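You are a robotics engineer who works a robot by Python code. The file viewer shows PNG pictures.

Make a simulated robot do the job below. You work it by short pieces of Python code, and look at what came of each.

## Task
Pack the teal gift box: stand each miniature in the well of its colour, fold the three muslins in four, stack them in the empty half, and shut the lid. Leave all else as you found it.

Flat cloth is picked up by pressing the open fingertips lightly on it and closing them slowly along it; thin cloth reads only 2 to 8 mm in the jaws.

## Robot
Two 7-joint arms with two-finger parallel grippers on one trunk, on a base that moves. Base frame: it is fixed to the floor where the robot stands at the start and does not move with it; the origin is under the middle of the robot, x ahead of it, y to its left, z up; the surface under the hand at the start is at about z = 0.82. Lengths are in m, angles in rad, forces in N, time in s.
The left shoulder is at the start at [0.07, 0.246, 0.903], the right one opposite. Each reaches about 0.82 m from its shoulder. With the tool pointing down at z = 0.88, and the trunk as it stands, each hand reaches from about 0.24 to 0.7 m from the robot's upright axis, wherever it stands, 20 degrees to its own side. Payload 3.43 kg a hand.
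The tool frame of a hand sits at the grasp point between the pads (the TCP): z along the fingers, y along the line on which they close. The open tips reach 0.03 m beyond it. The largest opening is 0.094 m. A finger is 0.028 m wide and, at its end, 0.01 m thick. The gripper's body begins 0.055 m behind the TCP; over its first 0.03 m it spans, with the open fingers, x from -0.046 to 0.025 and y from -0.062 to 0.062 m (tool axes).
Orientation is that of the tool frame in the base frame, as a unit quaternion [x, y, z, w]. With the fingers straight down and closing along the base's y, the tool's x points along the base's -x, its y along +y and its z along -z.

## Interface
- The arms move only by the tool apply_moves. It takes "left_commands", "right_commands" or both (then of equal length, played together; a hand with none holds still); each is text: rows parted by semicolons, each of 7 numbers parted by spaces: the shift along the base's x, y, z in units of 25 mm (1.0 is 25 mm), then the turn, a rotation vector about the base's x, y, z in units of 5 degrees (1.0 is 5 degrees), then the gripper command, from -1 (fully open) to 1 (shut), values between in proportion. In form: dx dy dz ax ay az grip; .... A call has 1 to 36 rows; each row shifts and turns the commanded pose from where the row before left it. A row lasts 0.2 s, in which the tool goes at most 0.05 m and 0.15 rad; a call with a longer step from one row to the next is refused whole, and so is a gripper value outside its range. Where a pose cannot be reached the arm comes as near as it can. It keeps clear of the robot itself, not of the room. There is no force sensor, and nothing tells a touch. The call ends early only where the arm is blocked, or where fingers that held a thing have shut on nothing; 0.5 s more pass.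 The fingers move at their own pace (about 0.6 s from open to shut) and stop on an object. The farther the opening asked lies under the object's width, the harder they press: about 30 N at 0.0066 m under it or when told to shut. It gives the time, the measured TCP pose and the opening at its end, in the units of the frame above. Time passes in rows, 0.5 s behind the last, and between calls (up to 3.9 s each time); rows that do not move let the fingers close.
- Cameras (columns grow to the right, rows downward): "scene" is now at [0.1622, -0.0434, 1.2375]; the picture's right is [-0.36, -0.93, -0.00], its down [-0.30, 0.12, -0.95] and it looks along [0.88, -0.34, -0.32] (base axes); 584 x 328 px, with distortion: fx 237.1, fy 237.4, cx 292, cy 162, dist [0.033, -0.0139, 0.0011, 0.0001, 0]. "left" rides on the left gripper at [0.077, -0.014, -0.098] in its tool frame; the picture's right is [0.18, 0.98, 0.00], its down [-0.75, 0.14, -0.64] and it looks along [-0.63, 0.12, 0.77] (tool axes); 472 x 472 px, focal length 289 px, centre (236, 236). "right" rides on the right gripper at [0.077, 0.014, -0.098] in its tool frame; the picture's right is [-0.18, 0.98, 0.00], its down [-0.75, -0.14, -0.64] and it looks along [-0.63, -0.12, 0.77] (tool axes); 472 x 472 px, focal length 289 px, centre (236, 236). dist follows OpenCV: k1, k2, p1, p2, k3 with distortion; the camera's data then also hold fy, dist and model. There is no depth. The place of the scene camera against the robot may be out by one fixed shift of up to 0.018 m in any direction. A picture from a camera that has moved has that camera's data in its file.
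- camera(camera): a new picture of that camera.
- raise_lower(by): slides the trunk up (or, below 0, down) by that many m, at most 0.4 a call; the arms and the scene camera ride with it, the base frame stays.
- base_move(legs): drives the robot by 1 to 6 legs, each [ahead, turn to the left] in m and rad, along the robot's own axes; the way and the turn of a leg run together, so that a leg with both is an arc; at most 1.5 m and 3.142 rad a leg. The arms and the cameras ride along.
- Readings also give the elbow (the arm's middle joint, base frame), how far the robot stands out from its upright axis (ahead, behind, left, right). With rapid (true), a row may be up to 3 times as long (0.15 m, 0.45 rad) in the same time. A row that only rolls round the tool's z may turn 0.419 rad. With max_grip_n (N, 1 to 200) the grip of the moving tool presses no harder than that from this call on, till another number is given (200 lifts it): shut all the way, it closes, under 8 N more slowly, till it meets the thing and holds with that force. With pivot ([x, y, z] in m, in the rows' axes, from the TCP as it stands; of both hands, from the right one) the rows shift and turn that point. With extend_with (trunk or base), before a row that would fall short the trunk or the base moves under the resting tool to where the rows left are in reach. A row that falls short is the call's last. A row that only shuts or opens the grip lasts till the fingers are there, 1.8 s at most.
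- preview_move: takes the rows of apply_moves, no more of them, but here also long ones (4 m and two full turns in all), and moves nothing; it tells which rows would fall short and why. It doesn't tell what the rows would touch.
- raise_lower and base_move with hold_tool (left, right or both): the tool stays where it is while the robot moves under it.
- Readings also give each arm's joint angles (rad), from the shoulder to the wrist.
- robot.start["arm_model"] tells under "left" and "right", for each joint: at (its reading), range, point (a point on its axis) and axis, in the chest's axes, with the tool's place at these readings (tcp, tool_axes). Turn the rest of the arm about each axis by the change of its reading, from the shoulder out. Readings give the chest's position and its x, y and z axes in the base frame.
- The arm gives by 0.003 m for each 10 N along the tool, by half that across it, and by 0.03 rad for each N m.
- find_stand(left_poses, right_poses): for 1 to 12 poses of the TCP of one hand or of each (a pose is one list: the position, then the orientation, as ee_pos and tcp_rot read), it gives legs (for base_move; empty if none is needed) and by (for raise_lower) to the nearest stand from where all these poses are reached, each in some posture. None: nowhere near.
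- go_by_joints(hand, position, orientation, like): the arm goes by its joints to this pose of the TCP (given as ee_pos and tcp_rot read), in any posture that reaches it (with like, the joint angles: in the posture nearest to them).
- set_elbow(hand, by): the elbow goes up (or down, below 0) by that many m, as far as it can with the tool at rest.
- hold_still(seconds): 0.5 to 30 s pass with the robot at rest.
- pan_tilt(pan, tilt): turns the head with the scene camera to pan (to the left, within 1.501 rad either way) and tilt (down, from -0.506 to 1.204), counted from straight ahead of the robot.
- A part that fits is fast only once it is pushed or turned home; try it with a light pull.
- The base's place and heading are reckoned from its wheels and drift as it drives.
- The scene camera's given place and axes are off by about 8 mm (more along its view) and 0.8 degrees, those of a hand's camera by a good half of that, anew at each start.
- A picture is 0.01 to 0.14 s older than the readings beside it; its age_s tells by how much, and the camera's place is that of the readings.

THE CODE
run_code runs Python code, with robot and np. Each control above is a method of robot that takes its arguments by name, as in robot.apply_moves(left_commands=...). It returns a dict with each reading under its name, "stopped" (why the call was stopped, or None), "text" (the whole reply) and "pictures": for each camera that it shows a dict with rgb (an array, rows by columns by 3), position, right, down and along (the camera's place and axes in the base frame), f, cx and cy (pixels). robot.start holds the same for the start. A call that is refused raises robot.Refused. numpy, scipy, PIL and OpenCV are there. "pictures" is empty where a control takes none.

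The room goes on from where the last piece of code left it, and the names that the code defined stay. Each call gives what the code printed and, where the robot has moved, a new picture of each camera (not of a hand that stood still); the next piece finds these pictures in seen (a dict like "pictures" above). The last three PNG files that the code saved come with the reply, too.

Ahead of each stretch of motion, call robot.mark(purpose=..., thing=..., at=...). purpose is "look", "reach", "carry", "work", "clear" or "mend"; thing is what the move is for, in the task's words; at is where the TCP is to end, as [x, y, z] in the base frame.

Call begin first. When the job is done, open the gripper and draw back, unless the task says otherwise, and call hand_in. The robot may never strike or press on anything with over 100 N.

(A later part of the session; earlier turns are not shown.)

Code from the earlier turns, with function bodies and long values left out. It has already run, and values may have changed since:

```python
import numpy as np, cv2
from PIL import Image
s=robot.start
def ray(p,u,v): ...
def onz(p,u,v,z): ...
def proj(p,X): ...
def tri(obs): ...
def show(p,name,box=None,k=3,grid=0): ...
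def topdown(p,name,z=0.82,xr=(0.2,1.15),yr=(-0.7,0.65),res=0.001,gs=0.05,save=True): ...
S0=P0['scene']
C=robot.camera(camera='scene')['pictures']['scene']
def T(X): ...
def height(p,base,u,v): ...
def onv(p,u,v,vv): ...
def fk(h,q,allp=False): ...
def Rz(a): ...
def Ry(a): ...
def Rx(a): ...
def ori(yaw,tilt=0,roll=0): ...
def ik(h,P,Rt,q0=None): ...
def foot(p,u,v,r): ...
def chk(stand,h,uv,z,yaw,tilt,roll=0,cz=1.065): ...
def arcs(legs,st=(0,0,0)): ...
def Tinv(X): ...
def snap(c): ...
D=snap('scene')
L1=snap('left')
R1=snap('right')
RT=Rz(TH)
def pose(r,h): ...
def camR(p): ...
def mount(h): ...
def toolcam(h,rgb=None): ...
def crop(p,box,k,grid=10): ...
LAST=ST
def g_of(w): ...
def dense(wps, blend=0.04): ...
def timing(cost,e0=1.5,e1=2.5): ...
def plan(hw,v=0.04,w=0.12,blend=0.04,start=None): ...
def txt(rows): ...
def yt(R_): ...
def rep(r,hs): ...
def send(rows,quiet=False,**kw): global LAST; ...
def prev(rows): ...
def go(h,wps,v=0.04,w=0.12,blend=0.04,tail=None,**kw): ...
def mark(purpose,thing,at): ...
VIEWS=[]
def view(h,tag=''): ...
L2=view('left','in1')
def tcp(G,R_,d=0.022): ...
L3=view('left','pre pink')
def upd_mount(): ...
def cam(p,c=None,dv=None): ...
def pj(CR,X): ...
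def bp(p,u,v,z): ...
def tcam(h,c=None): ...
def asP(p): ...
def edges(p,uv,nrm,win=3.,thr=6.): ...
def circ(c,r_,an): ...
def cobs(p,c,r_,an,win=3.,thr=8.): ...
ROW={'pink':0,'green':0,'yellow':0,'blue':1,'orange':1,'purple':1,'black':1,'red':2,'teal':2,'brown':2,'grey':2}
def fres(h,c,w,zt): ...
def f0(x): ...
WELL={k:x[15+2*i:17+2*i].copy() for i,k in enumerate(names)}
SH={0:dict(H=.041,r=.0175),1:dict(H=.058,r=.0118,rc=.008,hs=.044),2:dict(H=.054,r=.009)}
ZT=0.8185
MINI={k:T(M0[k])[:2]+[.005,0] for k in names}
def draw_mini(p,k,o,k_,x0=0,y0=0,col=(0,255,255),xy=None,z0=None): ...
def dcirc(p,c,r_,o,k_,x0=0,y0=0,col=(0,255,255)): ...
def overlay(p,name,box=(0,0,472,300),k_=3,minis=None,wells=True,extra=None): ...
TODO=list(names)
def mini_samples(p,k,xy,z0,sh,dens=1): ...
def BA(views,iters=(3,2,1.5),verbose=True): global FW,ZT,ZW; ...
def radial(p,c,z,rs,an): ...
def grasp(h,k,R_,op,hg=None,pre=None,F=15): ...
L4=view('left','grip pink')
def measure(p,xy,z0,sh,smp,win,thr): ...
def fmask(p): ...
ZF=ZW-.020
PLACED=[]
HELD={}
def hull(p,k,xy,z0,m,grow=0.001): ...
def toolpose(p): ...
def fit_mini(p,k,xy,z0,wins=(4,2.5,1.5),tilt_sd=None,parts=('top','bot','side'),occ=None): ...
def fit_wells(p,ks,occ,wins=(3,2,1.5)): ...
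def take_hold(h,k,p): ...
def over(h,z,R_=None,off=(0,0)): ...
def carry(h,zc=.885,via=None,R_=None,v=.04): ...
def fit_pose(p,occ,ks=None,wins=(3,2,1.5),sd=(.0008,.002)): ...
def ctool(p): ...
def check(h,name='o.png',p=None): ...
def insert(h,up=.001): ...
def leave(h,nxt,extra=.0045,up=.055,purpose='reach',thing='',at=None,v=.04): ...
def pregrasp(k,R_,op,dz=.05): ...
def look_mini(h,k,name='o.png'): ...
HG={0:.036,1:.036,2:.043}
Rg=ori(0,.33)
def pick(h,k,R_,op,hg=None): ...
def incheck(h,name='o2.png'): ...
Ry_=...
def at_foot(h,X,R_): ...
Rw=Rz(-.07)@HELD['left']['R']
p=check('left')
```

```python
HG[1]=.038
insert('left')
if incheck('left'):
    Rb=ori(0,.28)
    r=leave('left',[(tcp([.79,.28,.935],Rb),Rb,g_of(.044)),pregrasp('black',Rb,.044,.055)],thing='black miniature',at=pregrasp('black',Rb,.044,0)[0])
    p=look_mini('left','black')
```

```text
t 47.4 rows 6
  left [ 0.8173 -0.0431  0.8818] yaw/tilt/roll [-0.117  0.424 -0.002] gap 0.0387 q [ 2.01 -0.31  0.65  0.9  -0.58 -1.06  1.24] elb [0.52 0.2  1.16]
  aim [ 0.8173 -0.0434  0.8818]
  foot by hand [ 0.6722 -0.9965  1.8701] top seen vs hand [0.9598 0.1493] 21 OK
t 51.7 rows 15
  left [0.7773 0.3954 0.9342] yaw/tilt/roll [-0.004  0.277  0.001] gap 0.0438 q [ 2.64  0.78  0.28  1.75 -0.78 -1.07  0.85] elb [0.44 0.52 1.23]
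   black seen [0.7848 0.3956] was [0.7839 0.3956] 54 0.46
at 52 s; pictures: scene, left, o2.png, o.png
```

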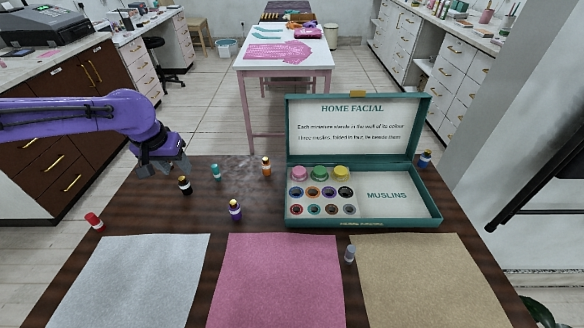

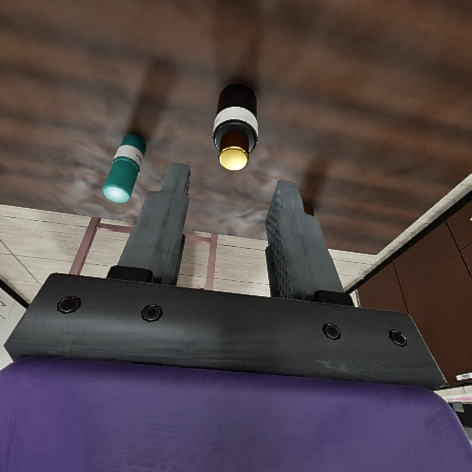

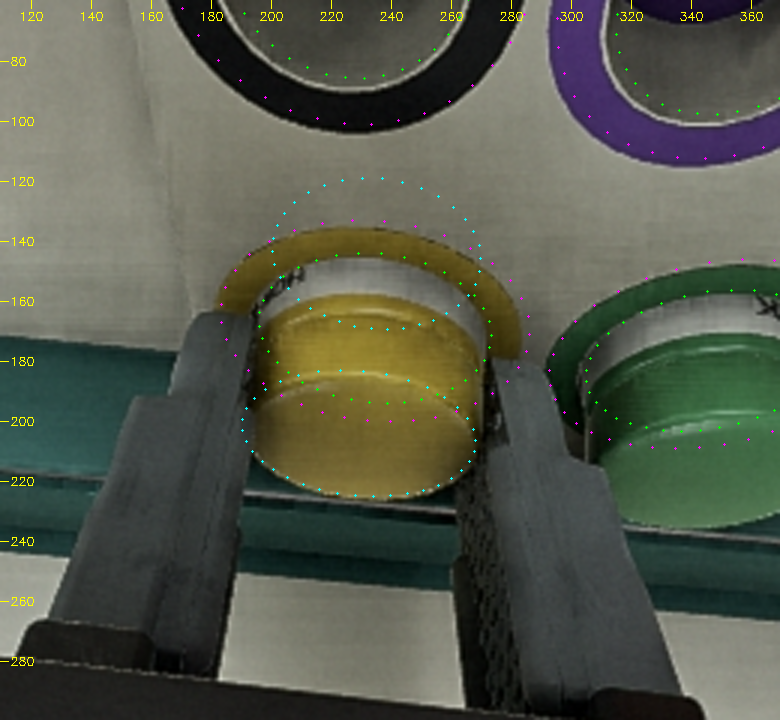

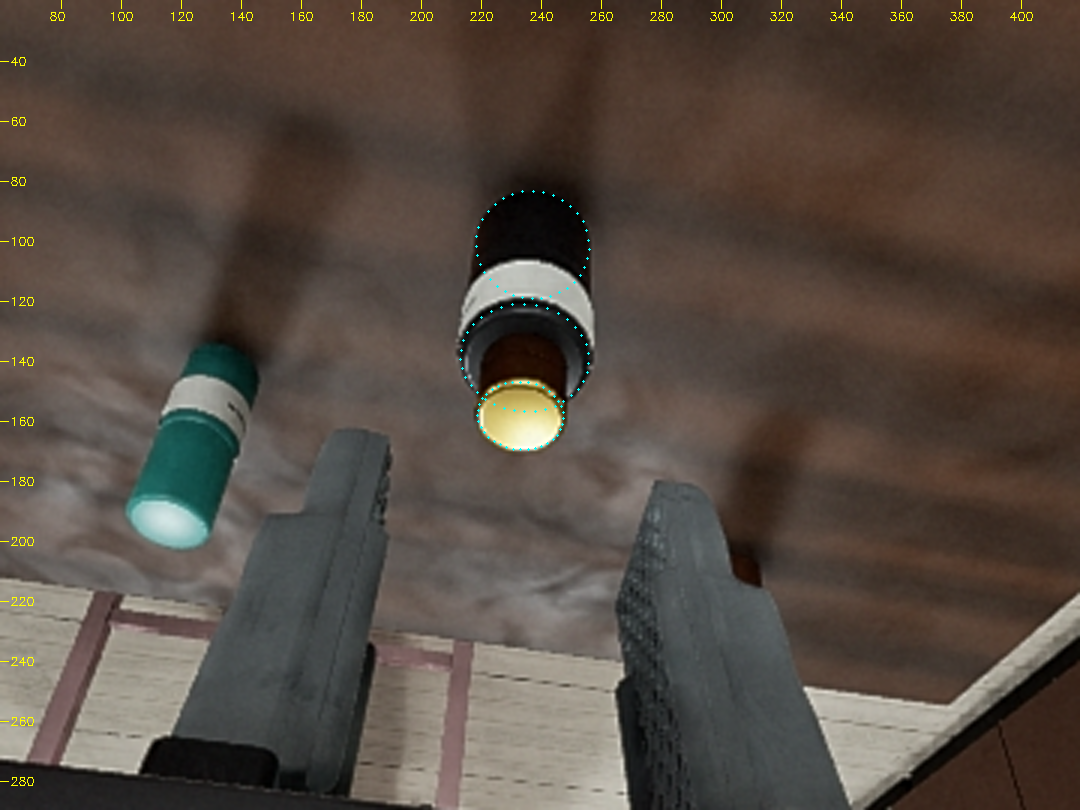

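```python
print(fit_mini(p,'teal',MINI['teal'],ZT),MINI['teal'])
MINI['teal']=fit_mini(p,'teal',MINI['teal'],ZT)[0][:2]
pg=pick('left','black',Rb,.044)
overlay(pg,'o2.png',box=(130,60,340,290),k_=3,minis=['black'],wells=False)
r=carry('left',zc=.892);p=check('left')
```

```text
(array([ 0.8363,  0.321 , -0.    , -0.    ]), 45, 0.5995359141894786) [0.8351 0.321 ]
t 54.1 rows 6
  left [0.7793 0.3954 0.8794] yaw/tilt/roll [0.005 0.276 0.002] gap 0.0259 q [ 2.52  0.77  0.27  1.76 -0.9  -0.93  0.87] elb [0.46 0.52 1.22]
  aim [0.7788 0.3956 0.8791]
  in hand: foot [0.785  0.3956] was [0.7848 0.3956] n 51 sd 0.48 b [0.0109 0.     0.0587]
t 57.9 rows 16
  left [ 0.755  -0.0504  0.9055] yaw/tilt/roll [0.005 0.28  0.002] gap 0.0259 q [ 2.12 -0.29  0.76  1.03 -0.47 -1.25  1.46] elb [0.51 0.21 1.19]
  kin foot-well [-0.3609 -0.3901  3.7812] | ring-corrected [-0.4925  0.2571  3.1843] 328 0.33
  seen foot-well [-0.4664  0.4326] lean [0.0004 0.0002] 45 0.49 own ring [-0.0241  0.0187] 33
  ERR mm [-0.4794  0.3449]
at 58 s; pictures: scene, left, o2.png, o.png
```

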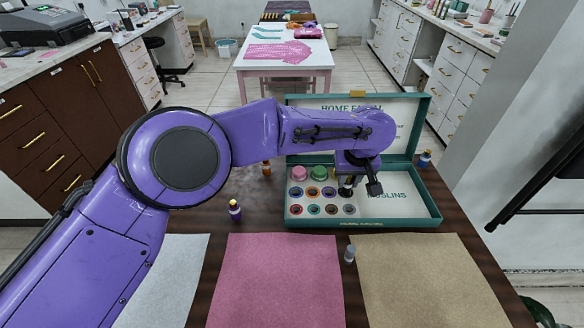

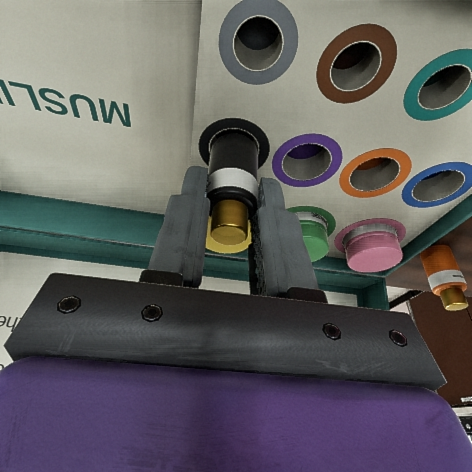

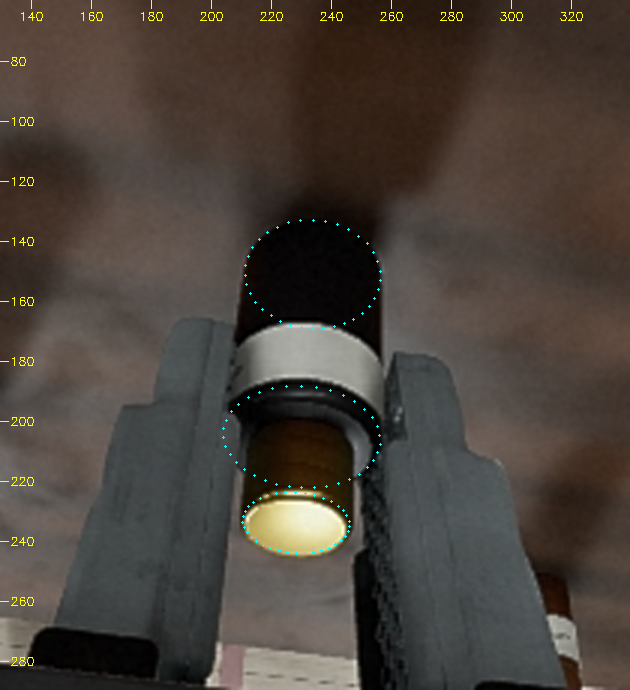

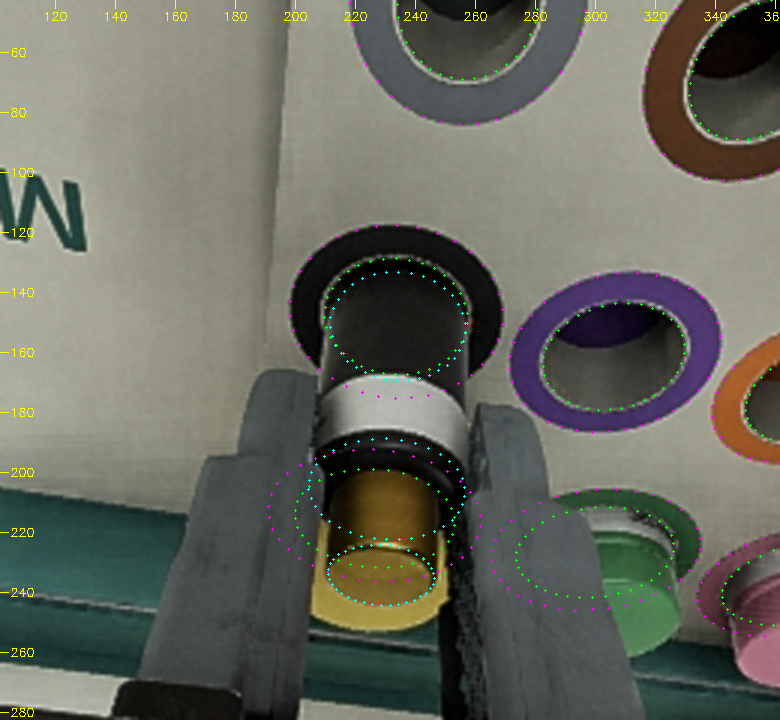

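```python
def leave_pick(h,k2,R_,op,via=None,hg=None,extra=.0045,up=.055,dz=.058):
    H=HELD.pop(h);k=H['k'];PLACED.append(k);TODO.remove(k)
    g=g_of(2*SH[ROW[k]]['r']+extra);P,Rn=pose(LAST,h)
    mark('clear',k+' miniature',P+[0,0,up])
    send({h:[np.r_[np.zeros(6),g]]},quiet=True);P,Rn=pose(LAST,h)
    Pg=tcp([*MINI[k2],ZT+(hg or HG[ROW[k2]])],R_)
    rows=plan({h:[(P+[0,0,.035],Rn,g,0),(P+[0,0,up+.015],Rn,g,.03)]+(via or [])+[(Pg+[0,0,dz+.012],R_,g_of(op),.022),(Pg,R_,g_of(op))]},v=.036);pv=prev(rows)
    if 'every row' not in pv: print(pv);return None
    rows[h].append(np.r_[np.zeros(6),g_of(op)]);rows[h].append(np.r_[np.zeros(6),1])
    mark('reach',k2+' miniature',Pg);r=send(rows,max_grip_n=15);print('  aim',Pg)
    p=view(h,'grip '+k2);take_hold(h,k2,p);return p
insert('left')
if incheck('left'):
    MINI['purple']+=[.0006,0]
    Rb=ori(0,.22)
    pg=leave_pick('left','purple',Rb,.046)
    if pg is not None and .023<LAST['left_finger_gap']<.028:
        r=carry('left',zc=.885);p=check('left')
```

```text
t 59.6 rows 6
  left [ 0.7558 -0.0499  0.8839] yaw/tilt/roll [0.007 0.278 0.002] gap 0.0259 q [ 2.09 -0.3   0.73  1.03 -0.48 -1.2   1.46] elb [0.52 0.21 1.18]
  aim [ 0.7555 -0.0507  0.8833]
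  foot by hand [0.408  0.0956 2.1776] top seen vs hand [0.54   0.1676] 28 OK
t 64.8 rows 16
  left [0.6952 0.2416 0.8792] yaw/tilt/roll [-0.001  0.216 -0.003] gap 0.0259 q [ 2.52  0.5   0.46  2.03 -0.9  -0.9   1.32] elb [0.47 0.44 1.26]
  aim [0.6959 0.2408 0.8794]
  in hand: foot [0.7003 0.2418] was [0.7007 0.2408] n 50 sd 0.45 b [0.0077 0.0003 0.0589]
t 67.7 rows 11
  left [ 0.7567 -0.0057  0.9057] yaw/tilt/roll [-0.001  0.216 -0.001] gap 0.0259 q [ 2.16 -0.15  0.76  1.17 -0.46 -1.23  1.4 ] elb [0.52 0.25 1.2 ]
  kin foot-well [ 0.6244 -0.4241  4.1668] | ring-corrected [ 0.5014 -0.0897  3.7539] 333 0.32
  seen foot-well [ 0.1917 -0.1931] lean [0.0128 0.0062] 49 0.64 own ring [-0.2442 -0.0182] 33
  ERR mm [ 0.3466 -0.1414]
at 68 s; pictures: scene, left, o2.png, o.png
```

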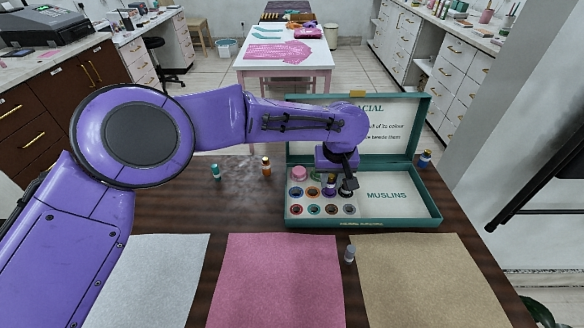

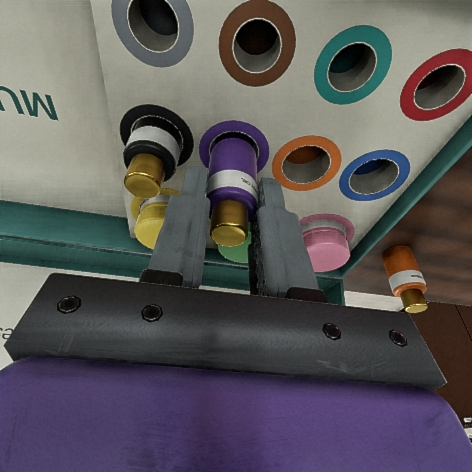

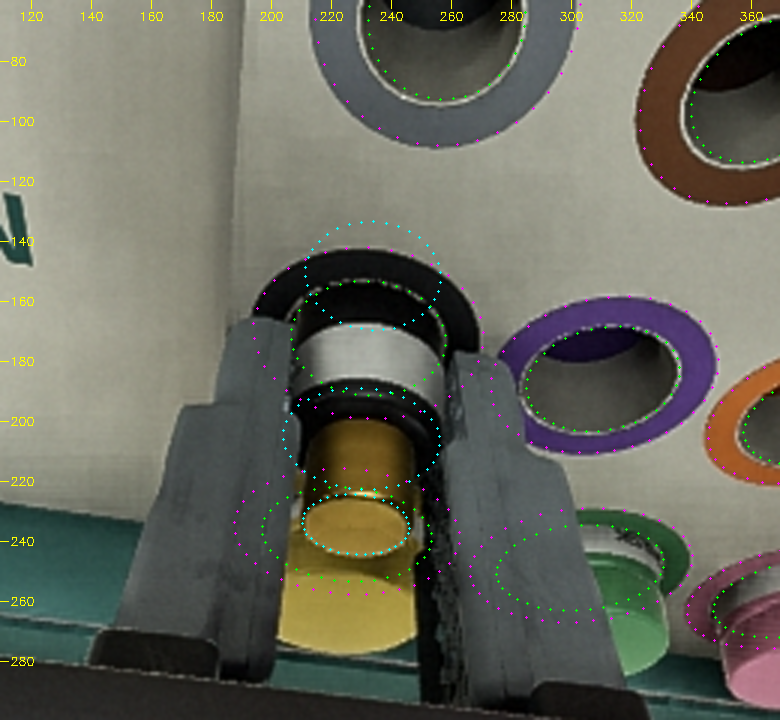

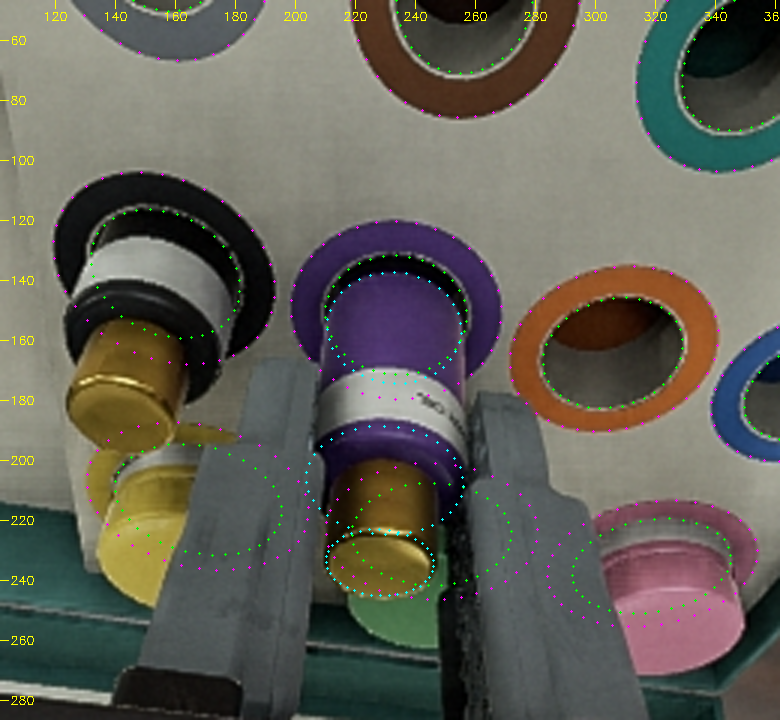

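```python
insert('left');ok=incheck('left')
def tr(*obs): return tri([(asP(p),u,v) for p,u,v in obs])
print('FL top outer',tr((L3,141.5,31.5),(L4,81,102),(L2,225,27)))
ph=[q for q in VIEWS if q['tag']=='over pink'][0];py=[q for q in VIEWS if q['tag']=='over yellow'][0]
def line_on(p,a,b,o,k_,x0,y0,col=(255,255,0),n=40):
    CR=cam(p);X=np.linspace(a,b,n);ok=((X-CR[0])@CR[1][:,2])>.02
    for q in pj(CR,X[ok]): cv2.circle(o,(int((q[0]-x0+.5)*k_),int((q[1]-y0+.5)*k_)),1,col,-1)
BOX=dict(u0=.6695,u1=.8665,v0=-.2645,v1=.1145,zt=.856,t=.004,ang=np.radians(100),ld=.028)
def box_lines():
    b=BOX;u0,u1,v0,v1,zt,t=[b[k] for k in('u0','u1','v0','v1','zt','t')];Ls=[]
    for d in(0,t):
        c=[[u0+d,v0+d,zt],[u0+d,v1-d,zt],[u1-d,v1-d,zt],[u1-d,v0+d,zt]];Ls+=[(c[i],c[(i+1)%4]) for i in range(4)]
    e=np.array([-np.cos(b['ang']),0,np.sin(b['ang'])]);n=np.array([np.sin(b['ang']),0,np.cos(b['ang'])])
    for dd in(0,b['ld']):
        h0=np.array([u1,v0,zt])+n*dd;h1=np.array([u1,v1,zt])+n*dd;D_=u1-u0
        Ls+=[(h0,h0+e*D_),(h1,h1+e*D_),(h0+e*D_,h1+e*D_)]
    return Ls
def drawbox(p):
    def ex(o,k_,x0,y0):
        for a,b in box_lines(): line_on(p,a,b,o,k_,x0,y0)
    return ex
overlay(L1,'a.png',box=(0,40,260,280),k_=5,minis=[],wells=False,extra=drawbox(L1))
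overlay(R1,'b.png',box=(240,80,472,310),k_=5,minis=[],wells=False,extra=drawbox(R1))
overlay(ph,'c.png',box=(150,0,420,290),k_=4,minis=[],wells=False,extra=drawbox(ph))
```

```text
t 69.3 rows 6
  left [ 0.7563 -0.0053  0.8831] yaw/tilt/roll [-0.001  0.216 -0.003] gap 0.0259 q [ 2.13 -0.16  0.74  1.18 -0.48 -1.18  1.4 ] elb [0.53 0.24 1.19]
  aim [ 0.7564 -0.0055  0.8829]
  foot by hand [ 0.2303 -0.1444  1.5659] top seen vs hand [0.4817 0.1481] 27 OK
FL top outer (array([0.6661, 0.1147, 0.8549]), [0.000113163472033395, 0.0007174193968409864, 0.0007224879172545096])
at 69 s; pictures: scene, left, a.png, b.png, c.png
```

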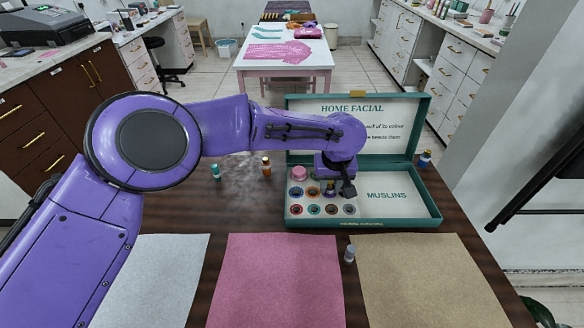

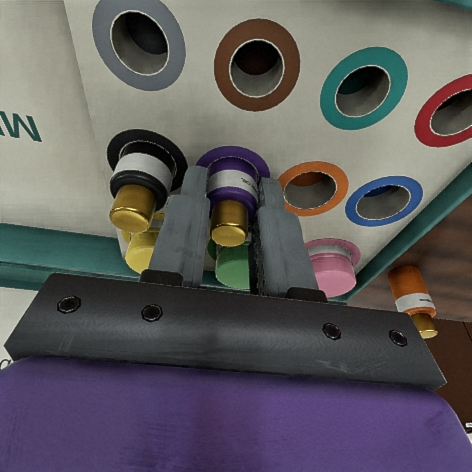

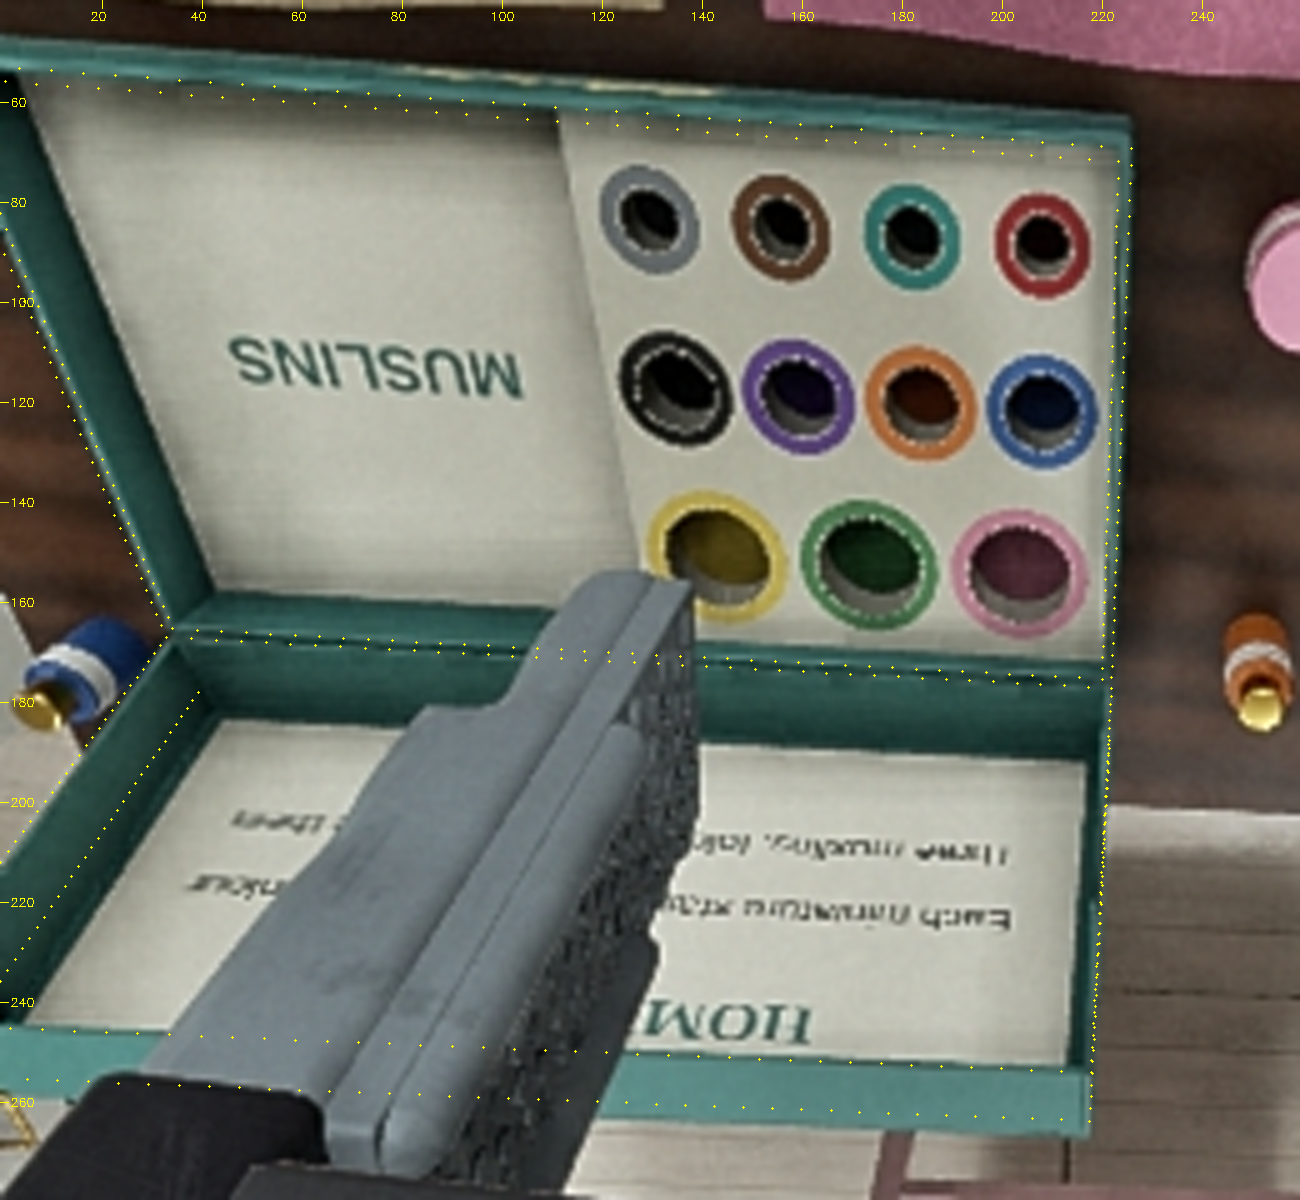

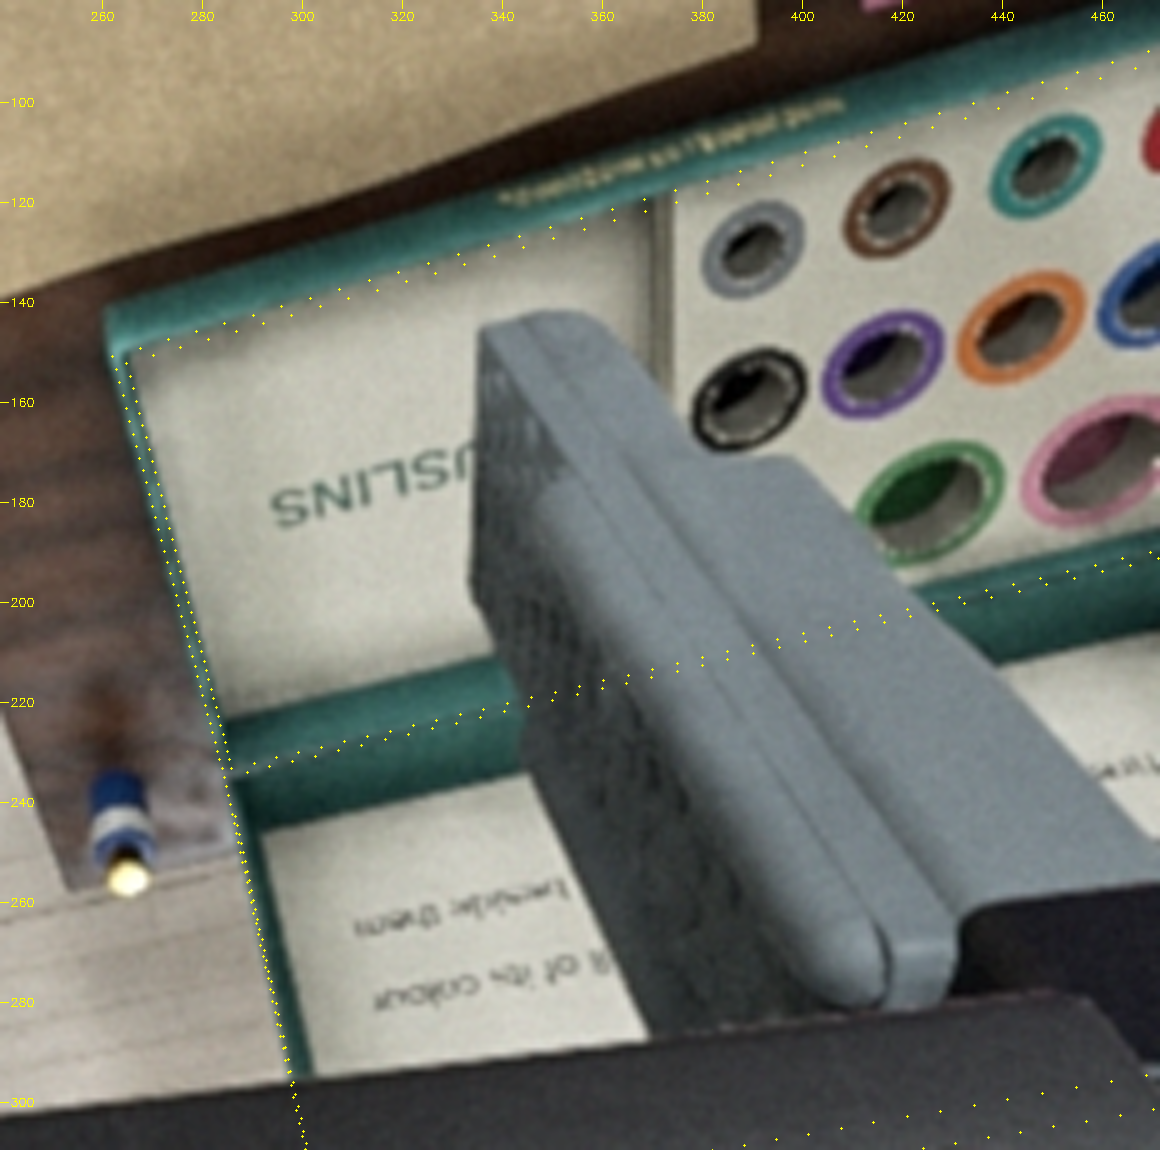

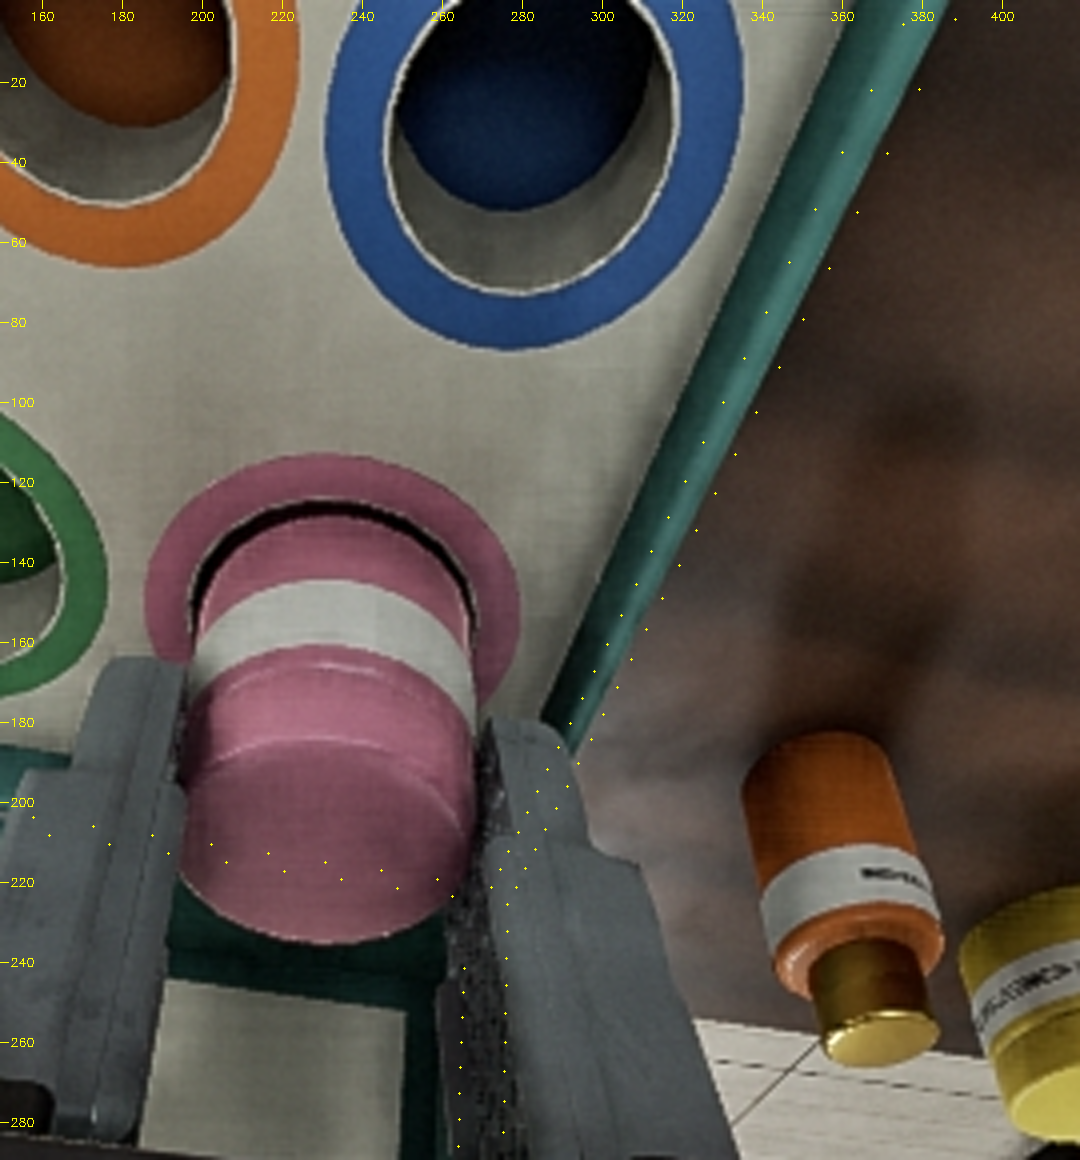

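```python
BOX.update(u0=.666,u1=.868,zt=.8527,t=.0035,ang=np.radians(101),ld=.034)
def hand_pts(P,R_,gap):
    o=[]
    def bx(x0,x1,y0,y1,z0,z1,n=5):
        o.append(np.array(np.meshgrid(np.linspace(x0,x1,n),np.linspace(y0,y1,2*n),np.linspace(z0,z1,n))).reshape(3,-1).T)
    bx(-.014,.014,-gap/2-.01,gap/2+.01,.012,.03);bx(-.014,.014,-gap/2-.021,gap/2+.021,-.055,.012)
    bx(-.046,.025,-.062,.062,-.085,-.055);bx(-.05,.035,-.068,.068,-.12,-.085)
    an=np.linspace(0,6.28,16)
    for z in np.linspace(-.24,-.12,5): o.append(np.c_[.055*np.cos(an),.055*np.sin(an),np.full(16,z)])
    return np.vstack(o)@R_.T+P
def lid_dist(X):
    b=BOX;e=np.array([-np.cos(b['ang']),0,np.sin(b['ang'])]);n=np.array([np.sin(b['ang']),0,np.cos(b['ang'])])
    Y=X-[b['u1'],0,b['zt']];a=Y@e;c=Y@n;v=X[:,1]
    d=np.stack([np.maximum(-a,a-(b['u1']-b['u0'])),np.maximum(-c,c-b['ld']),np.maximum(b['v0']-v,v-b['v1'])],1)
    return (np.linalg.norm(np.maximum(d,0),axis=1)+np.minimum(d.max(1),0)).min()
Ro=ori(-.3,.33);MINI['orange']+=[.001,0]
Pg=tcp([*MINI['orange'],ZT+HG[1]],Ro)
print(lid_dist(hand_pts(Pg,Ro,.046)),lid_dist(hand_pts(Pg+[0,0,.07],Ro,.046)))
if ok:
    pg=leave_pick('left','orange',Ro,.046,via=[(tcp([.81,.14,.93],ori(-.25,.33)),ori(-.25,.33),g_of(.046))])
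    if pg is not None and .023<LAST['left_finger_gap']<.028:
        Rw=Rz(.3)@HELD['left']['R']
        r=carry('left',zc=.89,R_=Rw,via=[(at_foot('left',[.80,.135,.893],Rz(-.2)@Rw),Rz(-.2)@Rw,1,.04)]);p=check('left')
```

```text
0.02058509784478158 0.02856874353003119
t 74.2 rows 14
  left [0.8547 0.1771 0.8789] yaw/tilt/roll [-0.299  0.329  0.   ] gap 0.0256 q [ 2.08  0.33  0.71  1.31 -0.78 -0.99  0.79] elb [0.55 0.39 1.18]
  aim [0.8547 0.1772 0.8788]
  in hand: foot [0.862  0.1751] was [0.8615 0.1751] n 50 sd 0.52 b [0.0118 0.0002 0.0582]
t 76.7 rows 9
  left [0.7527 0.04   0.9054] yaw/tilt/roll [0.001 0.331 0.009] gap 0.0256 q [ 2.3  -0.05  0.7   1.46 -0.65 -1.03  1.47] elb [0.51 0.28 1.24]
  kin foot-well [-0.5086  0.7246  4.2001] | ring-corrected [-1.0528  0.9822  3.6388] 303 0.36
  seen foot-well [-1.6621  0.7082] lean [ 0.0299 -0.0037] 51 0.49 own ring [-0.1962 -0.0949] 34
  ERR mm [-1.3575  0.8452]
at 77 s; pictures: scene, left, o.png
```

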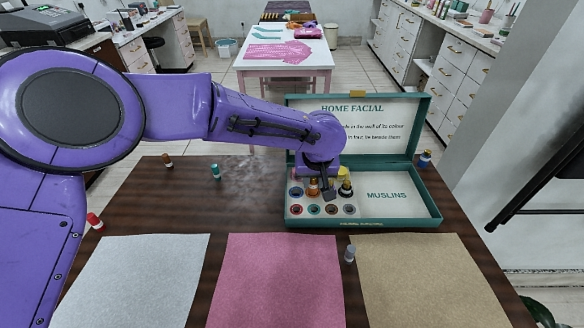

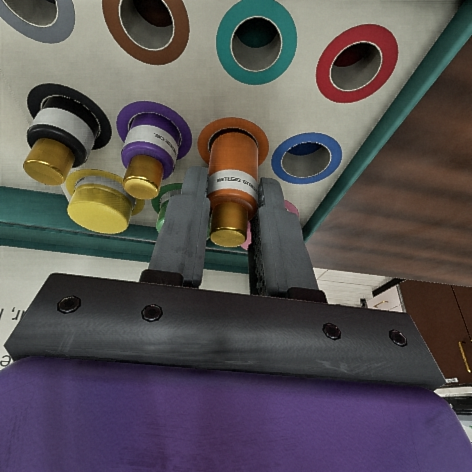

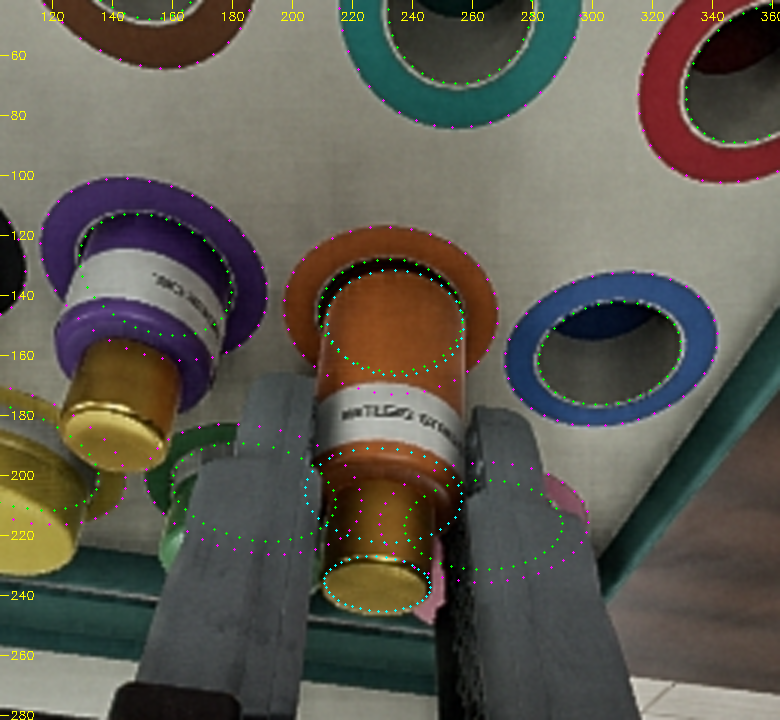

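```python
insert('left');ok=incheck('left')
print('wall foot',T(onz(C,385,119,0)),T(onz(C,580,120,0)),T(onz(D,520,287,0)))
for p_,pts_ in((D,[(437,165),(578,1),(453,190)]),(S0,[(395,0),(375,215),(418,0)])):
    for u,v in pts_:
        o,d=ray(p_,u,v);o=T(o);d=T(d);print((u,v),[ (o+d*(uu-o[0])/d[0]).round(3) for uu in(.79,.92)])
print('chair foot',tri([(D,489,228),(S0,433,267)])[0],T(tri([(D,489,228),(S0,433,267)])[0]))
def chest(r=None):
    r=r or LAST;return RT.T@np.array(r['chest position']),RT.T@np.array(r['chest axes']).T
def ikT(h,P,R_,q0=None):
    c,Rc=chest();return ik(h,Rc.T@(P-c),Rc.T@R_,LAST[h+'_joint angles'] if q0 is None else q0)
for yaw in(0,.3,.5,.7,.9):
    for tilt in(.3,.45,.55):
        R_=ori(yaw,tilt);Pg=tcp([*MINI['blue'],ZT+.04],R_);q,e=ikT('right',Pg,R_,[2,.5,.7,1,-.5,-1,.3])
        print(yaw,tilt,round(lid_dist(hand_pts(Pg,R_,.042)),3),q.round(2),round(e,4))
```

```text
t 78.3 rows 6
  left [0.7547 0.0395 0.8828] yaw/tilt/roll [0.001 0.331 0.009] gap 0.0256 q [ 2.26 -0.08  0.67  1.45 -0.68 -0.98  1.47] elb [0.51 0.27 1.23]
  aim [0.754  0.0391 0.8828]
  foot by hand [1.5199 0.339  1.5969] top seen vs hand [ 0.9184 -0.4448] 28 OK
wall foot [ 0.8204 -0.5064  0.    ] [ 0.8128 -1.5686  0.    ] [ 0.8297 -1.1002  0.    ]
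(437, 165) [array([ 0.79 , -0.275,  0.92 ]), array([ 0.92 , -0.383,  0.797])]
(578, 1) [array([ 0.79 , -0.349,  1.278]), array([ 0.92 , -0.478,  1.257])]
(453, 190) [array([ 0.79 , -0.361,  0.822]), array([ 0.92 , -0.493,  0.67 ])]
(395, 0) [array([ 0.79 , -0.333,  1.415]), array([ 0.92 , -0.402,  1.452])]
(375, 215) [array([ 0.79 , -0.354,  0.833]), array([ 0.92 , -0.427,  0.748])]
(418, 0) [array([ 0.79 , -0.391,  1.417]), array([ 0.92 , -0.472,  1.455])]
chair foot [ 0.6651 -0.8197  0.5514] [ 0.8376 -0.6423  0.5514]
0 0.3 -0.016 [ 1.65  0.23  0.81  0.22 -0.35 -1.43  0.2 ] 0.0001
0 0.45 -0.012 [ 1.88  0.44  0.67  0.8  -0.54 -0.98  0.24] 0.0
0 0.55 -0.004 [ 1.95  0.5   0.63  0.96 -0.65 -0.78  0.25] 0.0
0.3 0.3 -0.007 [ 1.64  0.25  0.83  0.19 -0.27 -1.46 -0.14] 0.0058
0.3 0.45 0.002 [ 1.79  0.47  0.84  0.65 -0.43 -1.12 -0.16] 0.0
0.3 0.55 0.008 [ 1.83  0.57  0.84  0.82 -0.51 -0.94 -0.19] 0.0
0.5 0.3 -0.001 [ 1.64  0.26  0.86  0.19 -0.24 -1.49 -0.34] 0.0118
0.5 0.45 0.009 [ 1.69  0.4   0.94  0.41 -0.31 -1.3  -0.41] 0.0
0.5 0.55 0.01 [ 1.74  0.53  0.95  0.64 -0.37 -1.12 -0.46] 0.0
0.7 0.3 0.009 [ 1.63  0.28  0.95  0.19 -0.28 -1.52 -0.54] 0.019
0.7 0.45 0.013 [ 1.6   0.33  1.02  0.19 -0.23 -1.47 -0.63] 0.0082
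0.7 0.55 0.014 [ 1.59  0.35  1.06  0.19 -0.16 -1.44 -0.7 ] 0.0019
0.9 0.3 0.014 [ 1.62  0.29  1.01  0.19 -0.29 -1.56 -0.72] 0.0272
0.9 0.45 0.018 [ 1.6   0.34  1.1   0.19 -0.24 -1.53 -0.8 ] 0.0205
0.9 0.55 0.018 [ 1.58  0.37  1.15  0.19 -0.19 -1.51 -0.86] 0.0169
at 78 s; pictures: scene, left, o2.png
```

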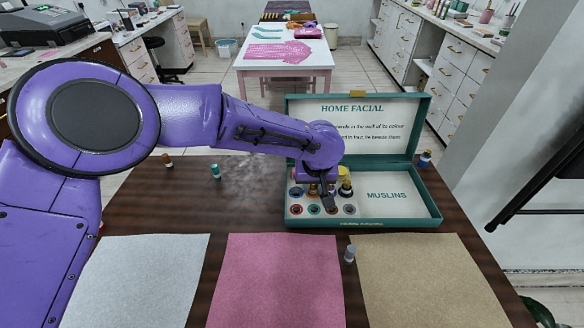

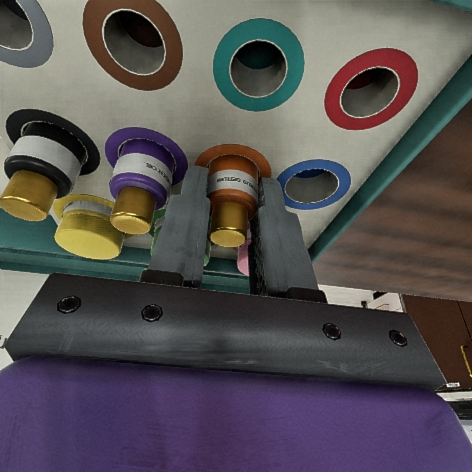

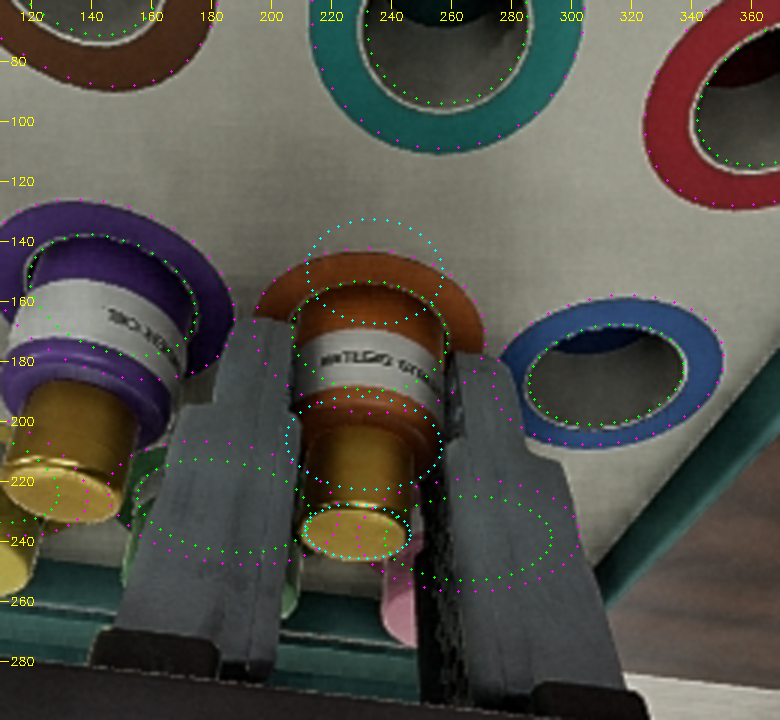

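```python
show(R1,'a.png',box=(150,120,330,320),k=5,grid=10)
show(D,'b.png',box=(400,0,584,240),k=5,grid=10)
show(S0,'c.png',box=(360,60,520,240),k=6,grid=10)
```

```text
at 78 s; pictures: a.png, b.png, c.png
```

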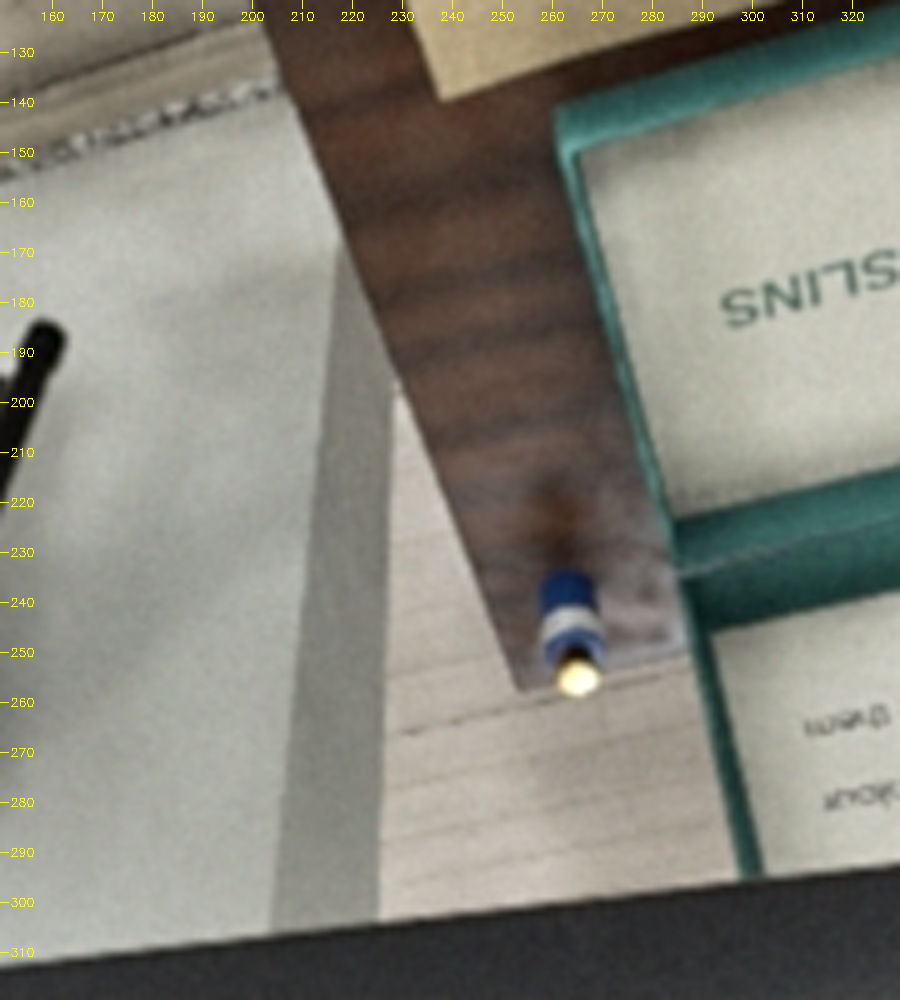

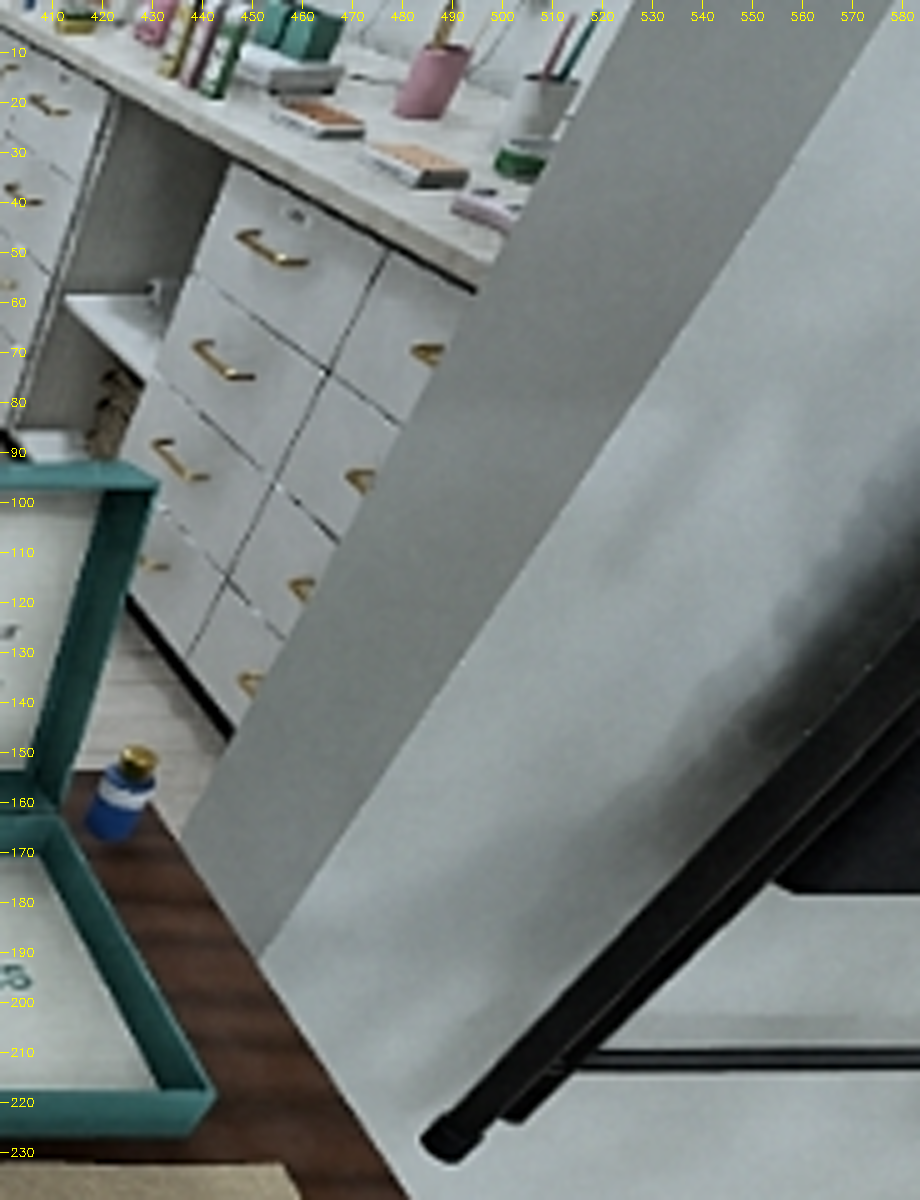

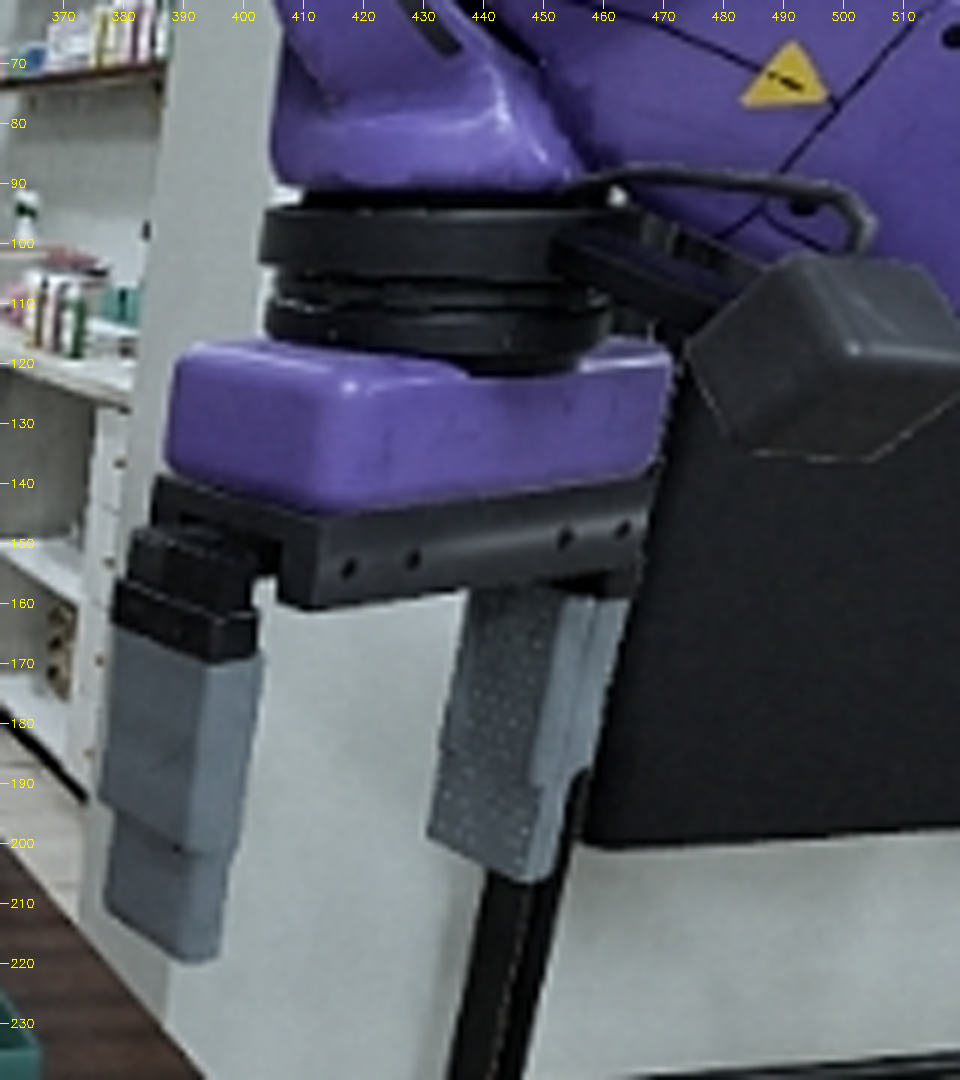

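```python
def rayT(p,u,v):
    if 'hand' in p: return ray(asP(p),u,v)
    o,d=ray(p,u,v);return T(o),T(d)
def vedge(obs):
    A_=[];b=[]
    for p,u,v in obs:
        o,d=rayT(p,u,v);n=np.array([-d[1],d[0]]);n/=np.linalg.norm(n);A_.append(n);b.append(n@o[:2])
    x=np.linalg.lstsq(np.array(A_),np.array(b),rcond=None)[0];return x,np.array(A_)@x-b
print('near',vedge([(R1,217,168),(R1,204,305),(D,452,191),(D,577,1)]))
print('far',vedge([(R1,228.5,197),(R1,225,303),(D,436,167),(D,526,1)]))
print('blue',vedge([(R1,265.3,255.3),(D,427.3,151.3)]),vedge([(R1,265.3,255.3),(L1,7.5,181)]))
for u,v in((217,168),(204,305)):
    o,d=rayT(R1,u,v);print([(o+d*(uu-o[0])/d[0]).round(3) for uu in(.8,.82,.84)])
P,R_=pose(s,'right');X=hand_pts(P,R_,.094)@RT.T
o=crop(S0,(340,20,540,240),5)
for q in proj(S0,X): cv2.circle(o,(int((q[0]-340+.5)*5),int((q[1]-20+.5)*5)),1,(255,255,0),-1)
Image.fromarray(o).save('a.png')
```

```text
near (array([ 0.877 , -0.4412]), array([ 0.0007, -0.0005,  0.0051, -0.0053]))
far (array([ 0.9962, -0.4402]), array([-0.0004,  0.0006,  0.0051, -0.0053]))
blue (array([ 0.9032, -0.316 ]), array([-0.,  0.])) (array([ 0.8915, -0.3142]), array([-0., -0.]))
[array([ 0.8  , -0.406,  0.589]), array([ 0.82 , -0.415,  0.546]), array([ 0.84 , -0.425,  0.503])]
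[array([ 0.8  , -0.405,  1.052]), array([ 0.82 , -0.414,  1.036]), array([ 0.84 , -0.424,  1.02 ])]
at 78 s; pictures: a.png
```

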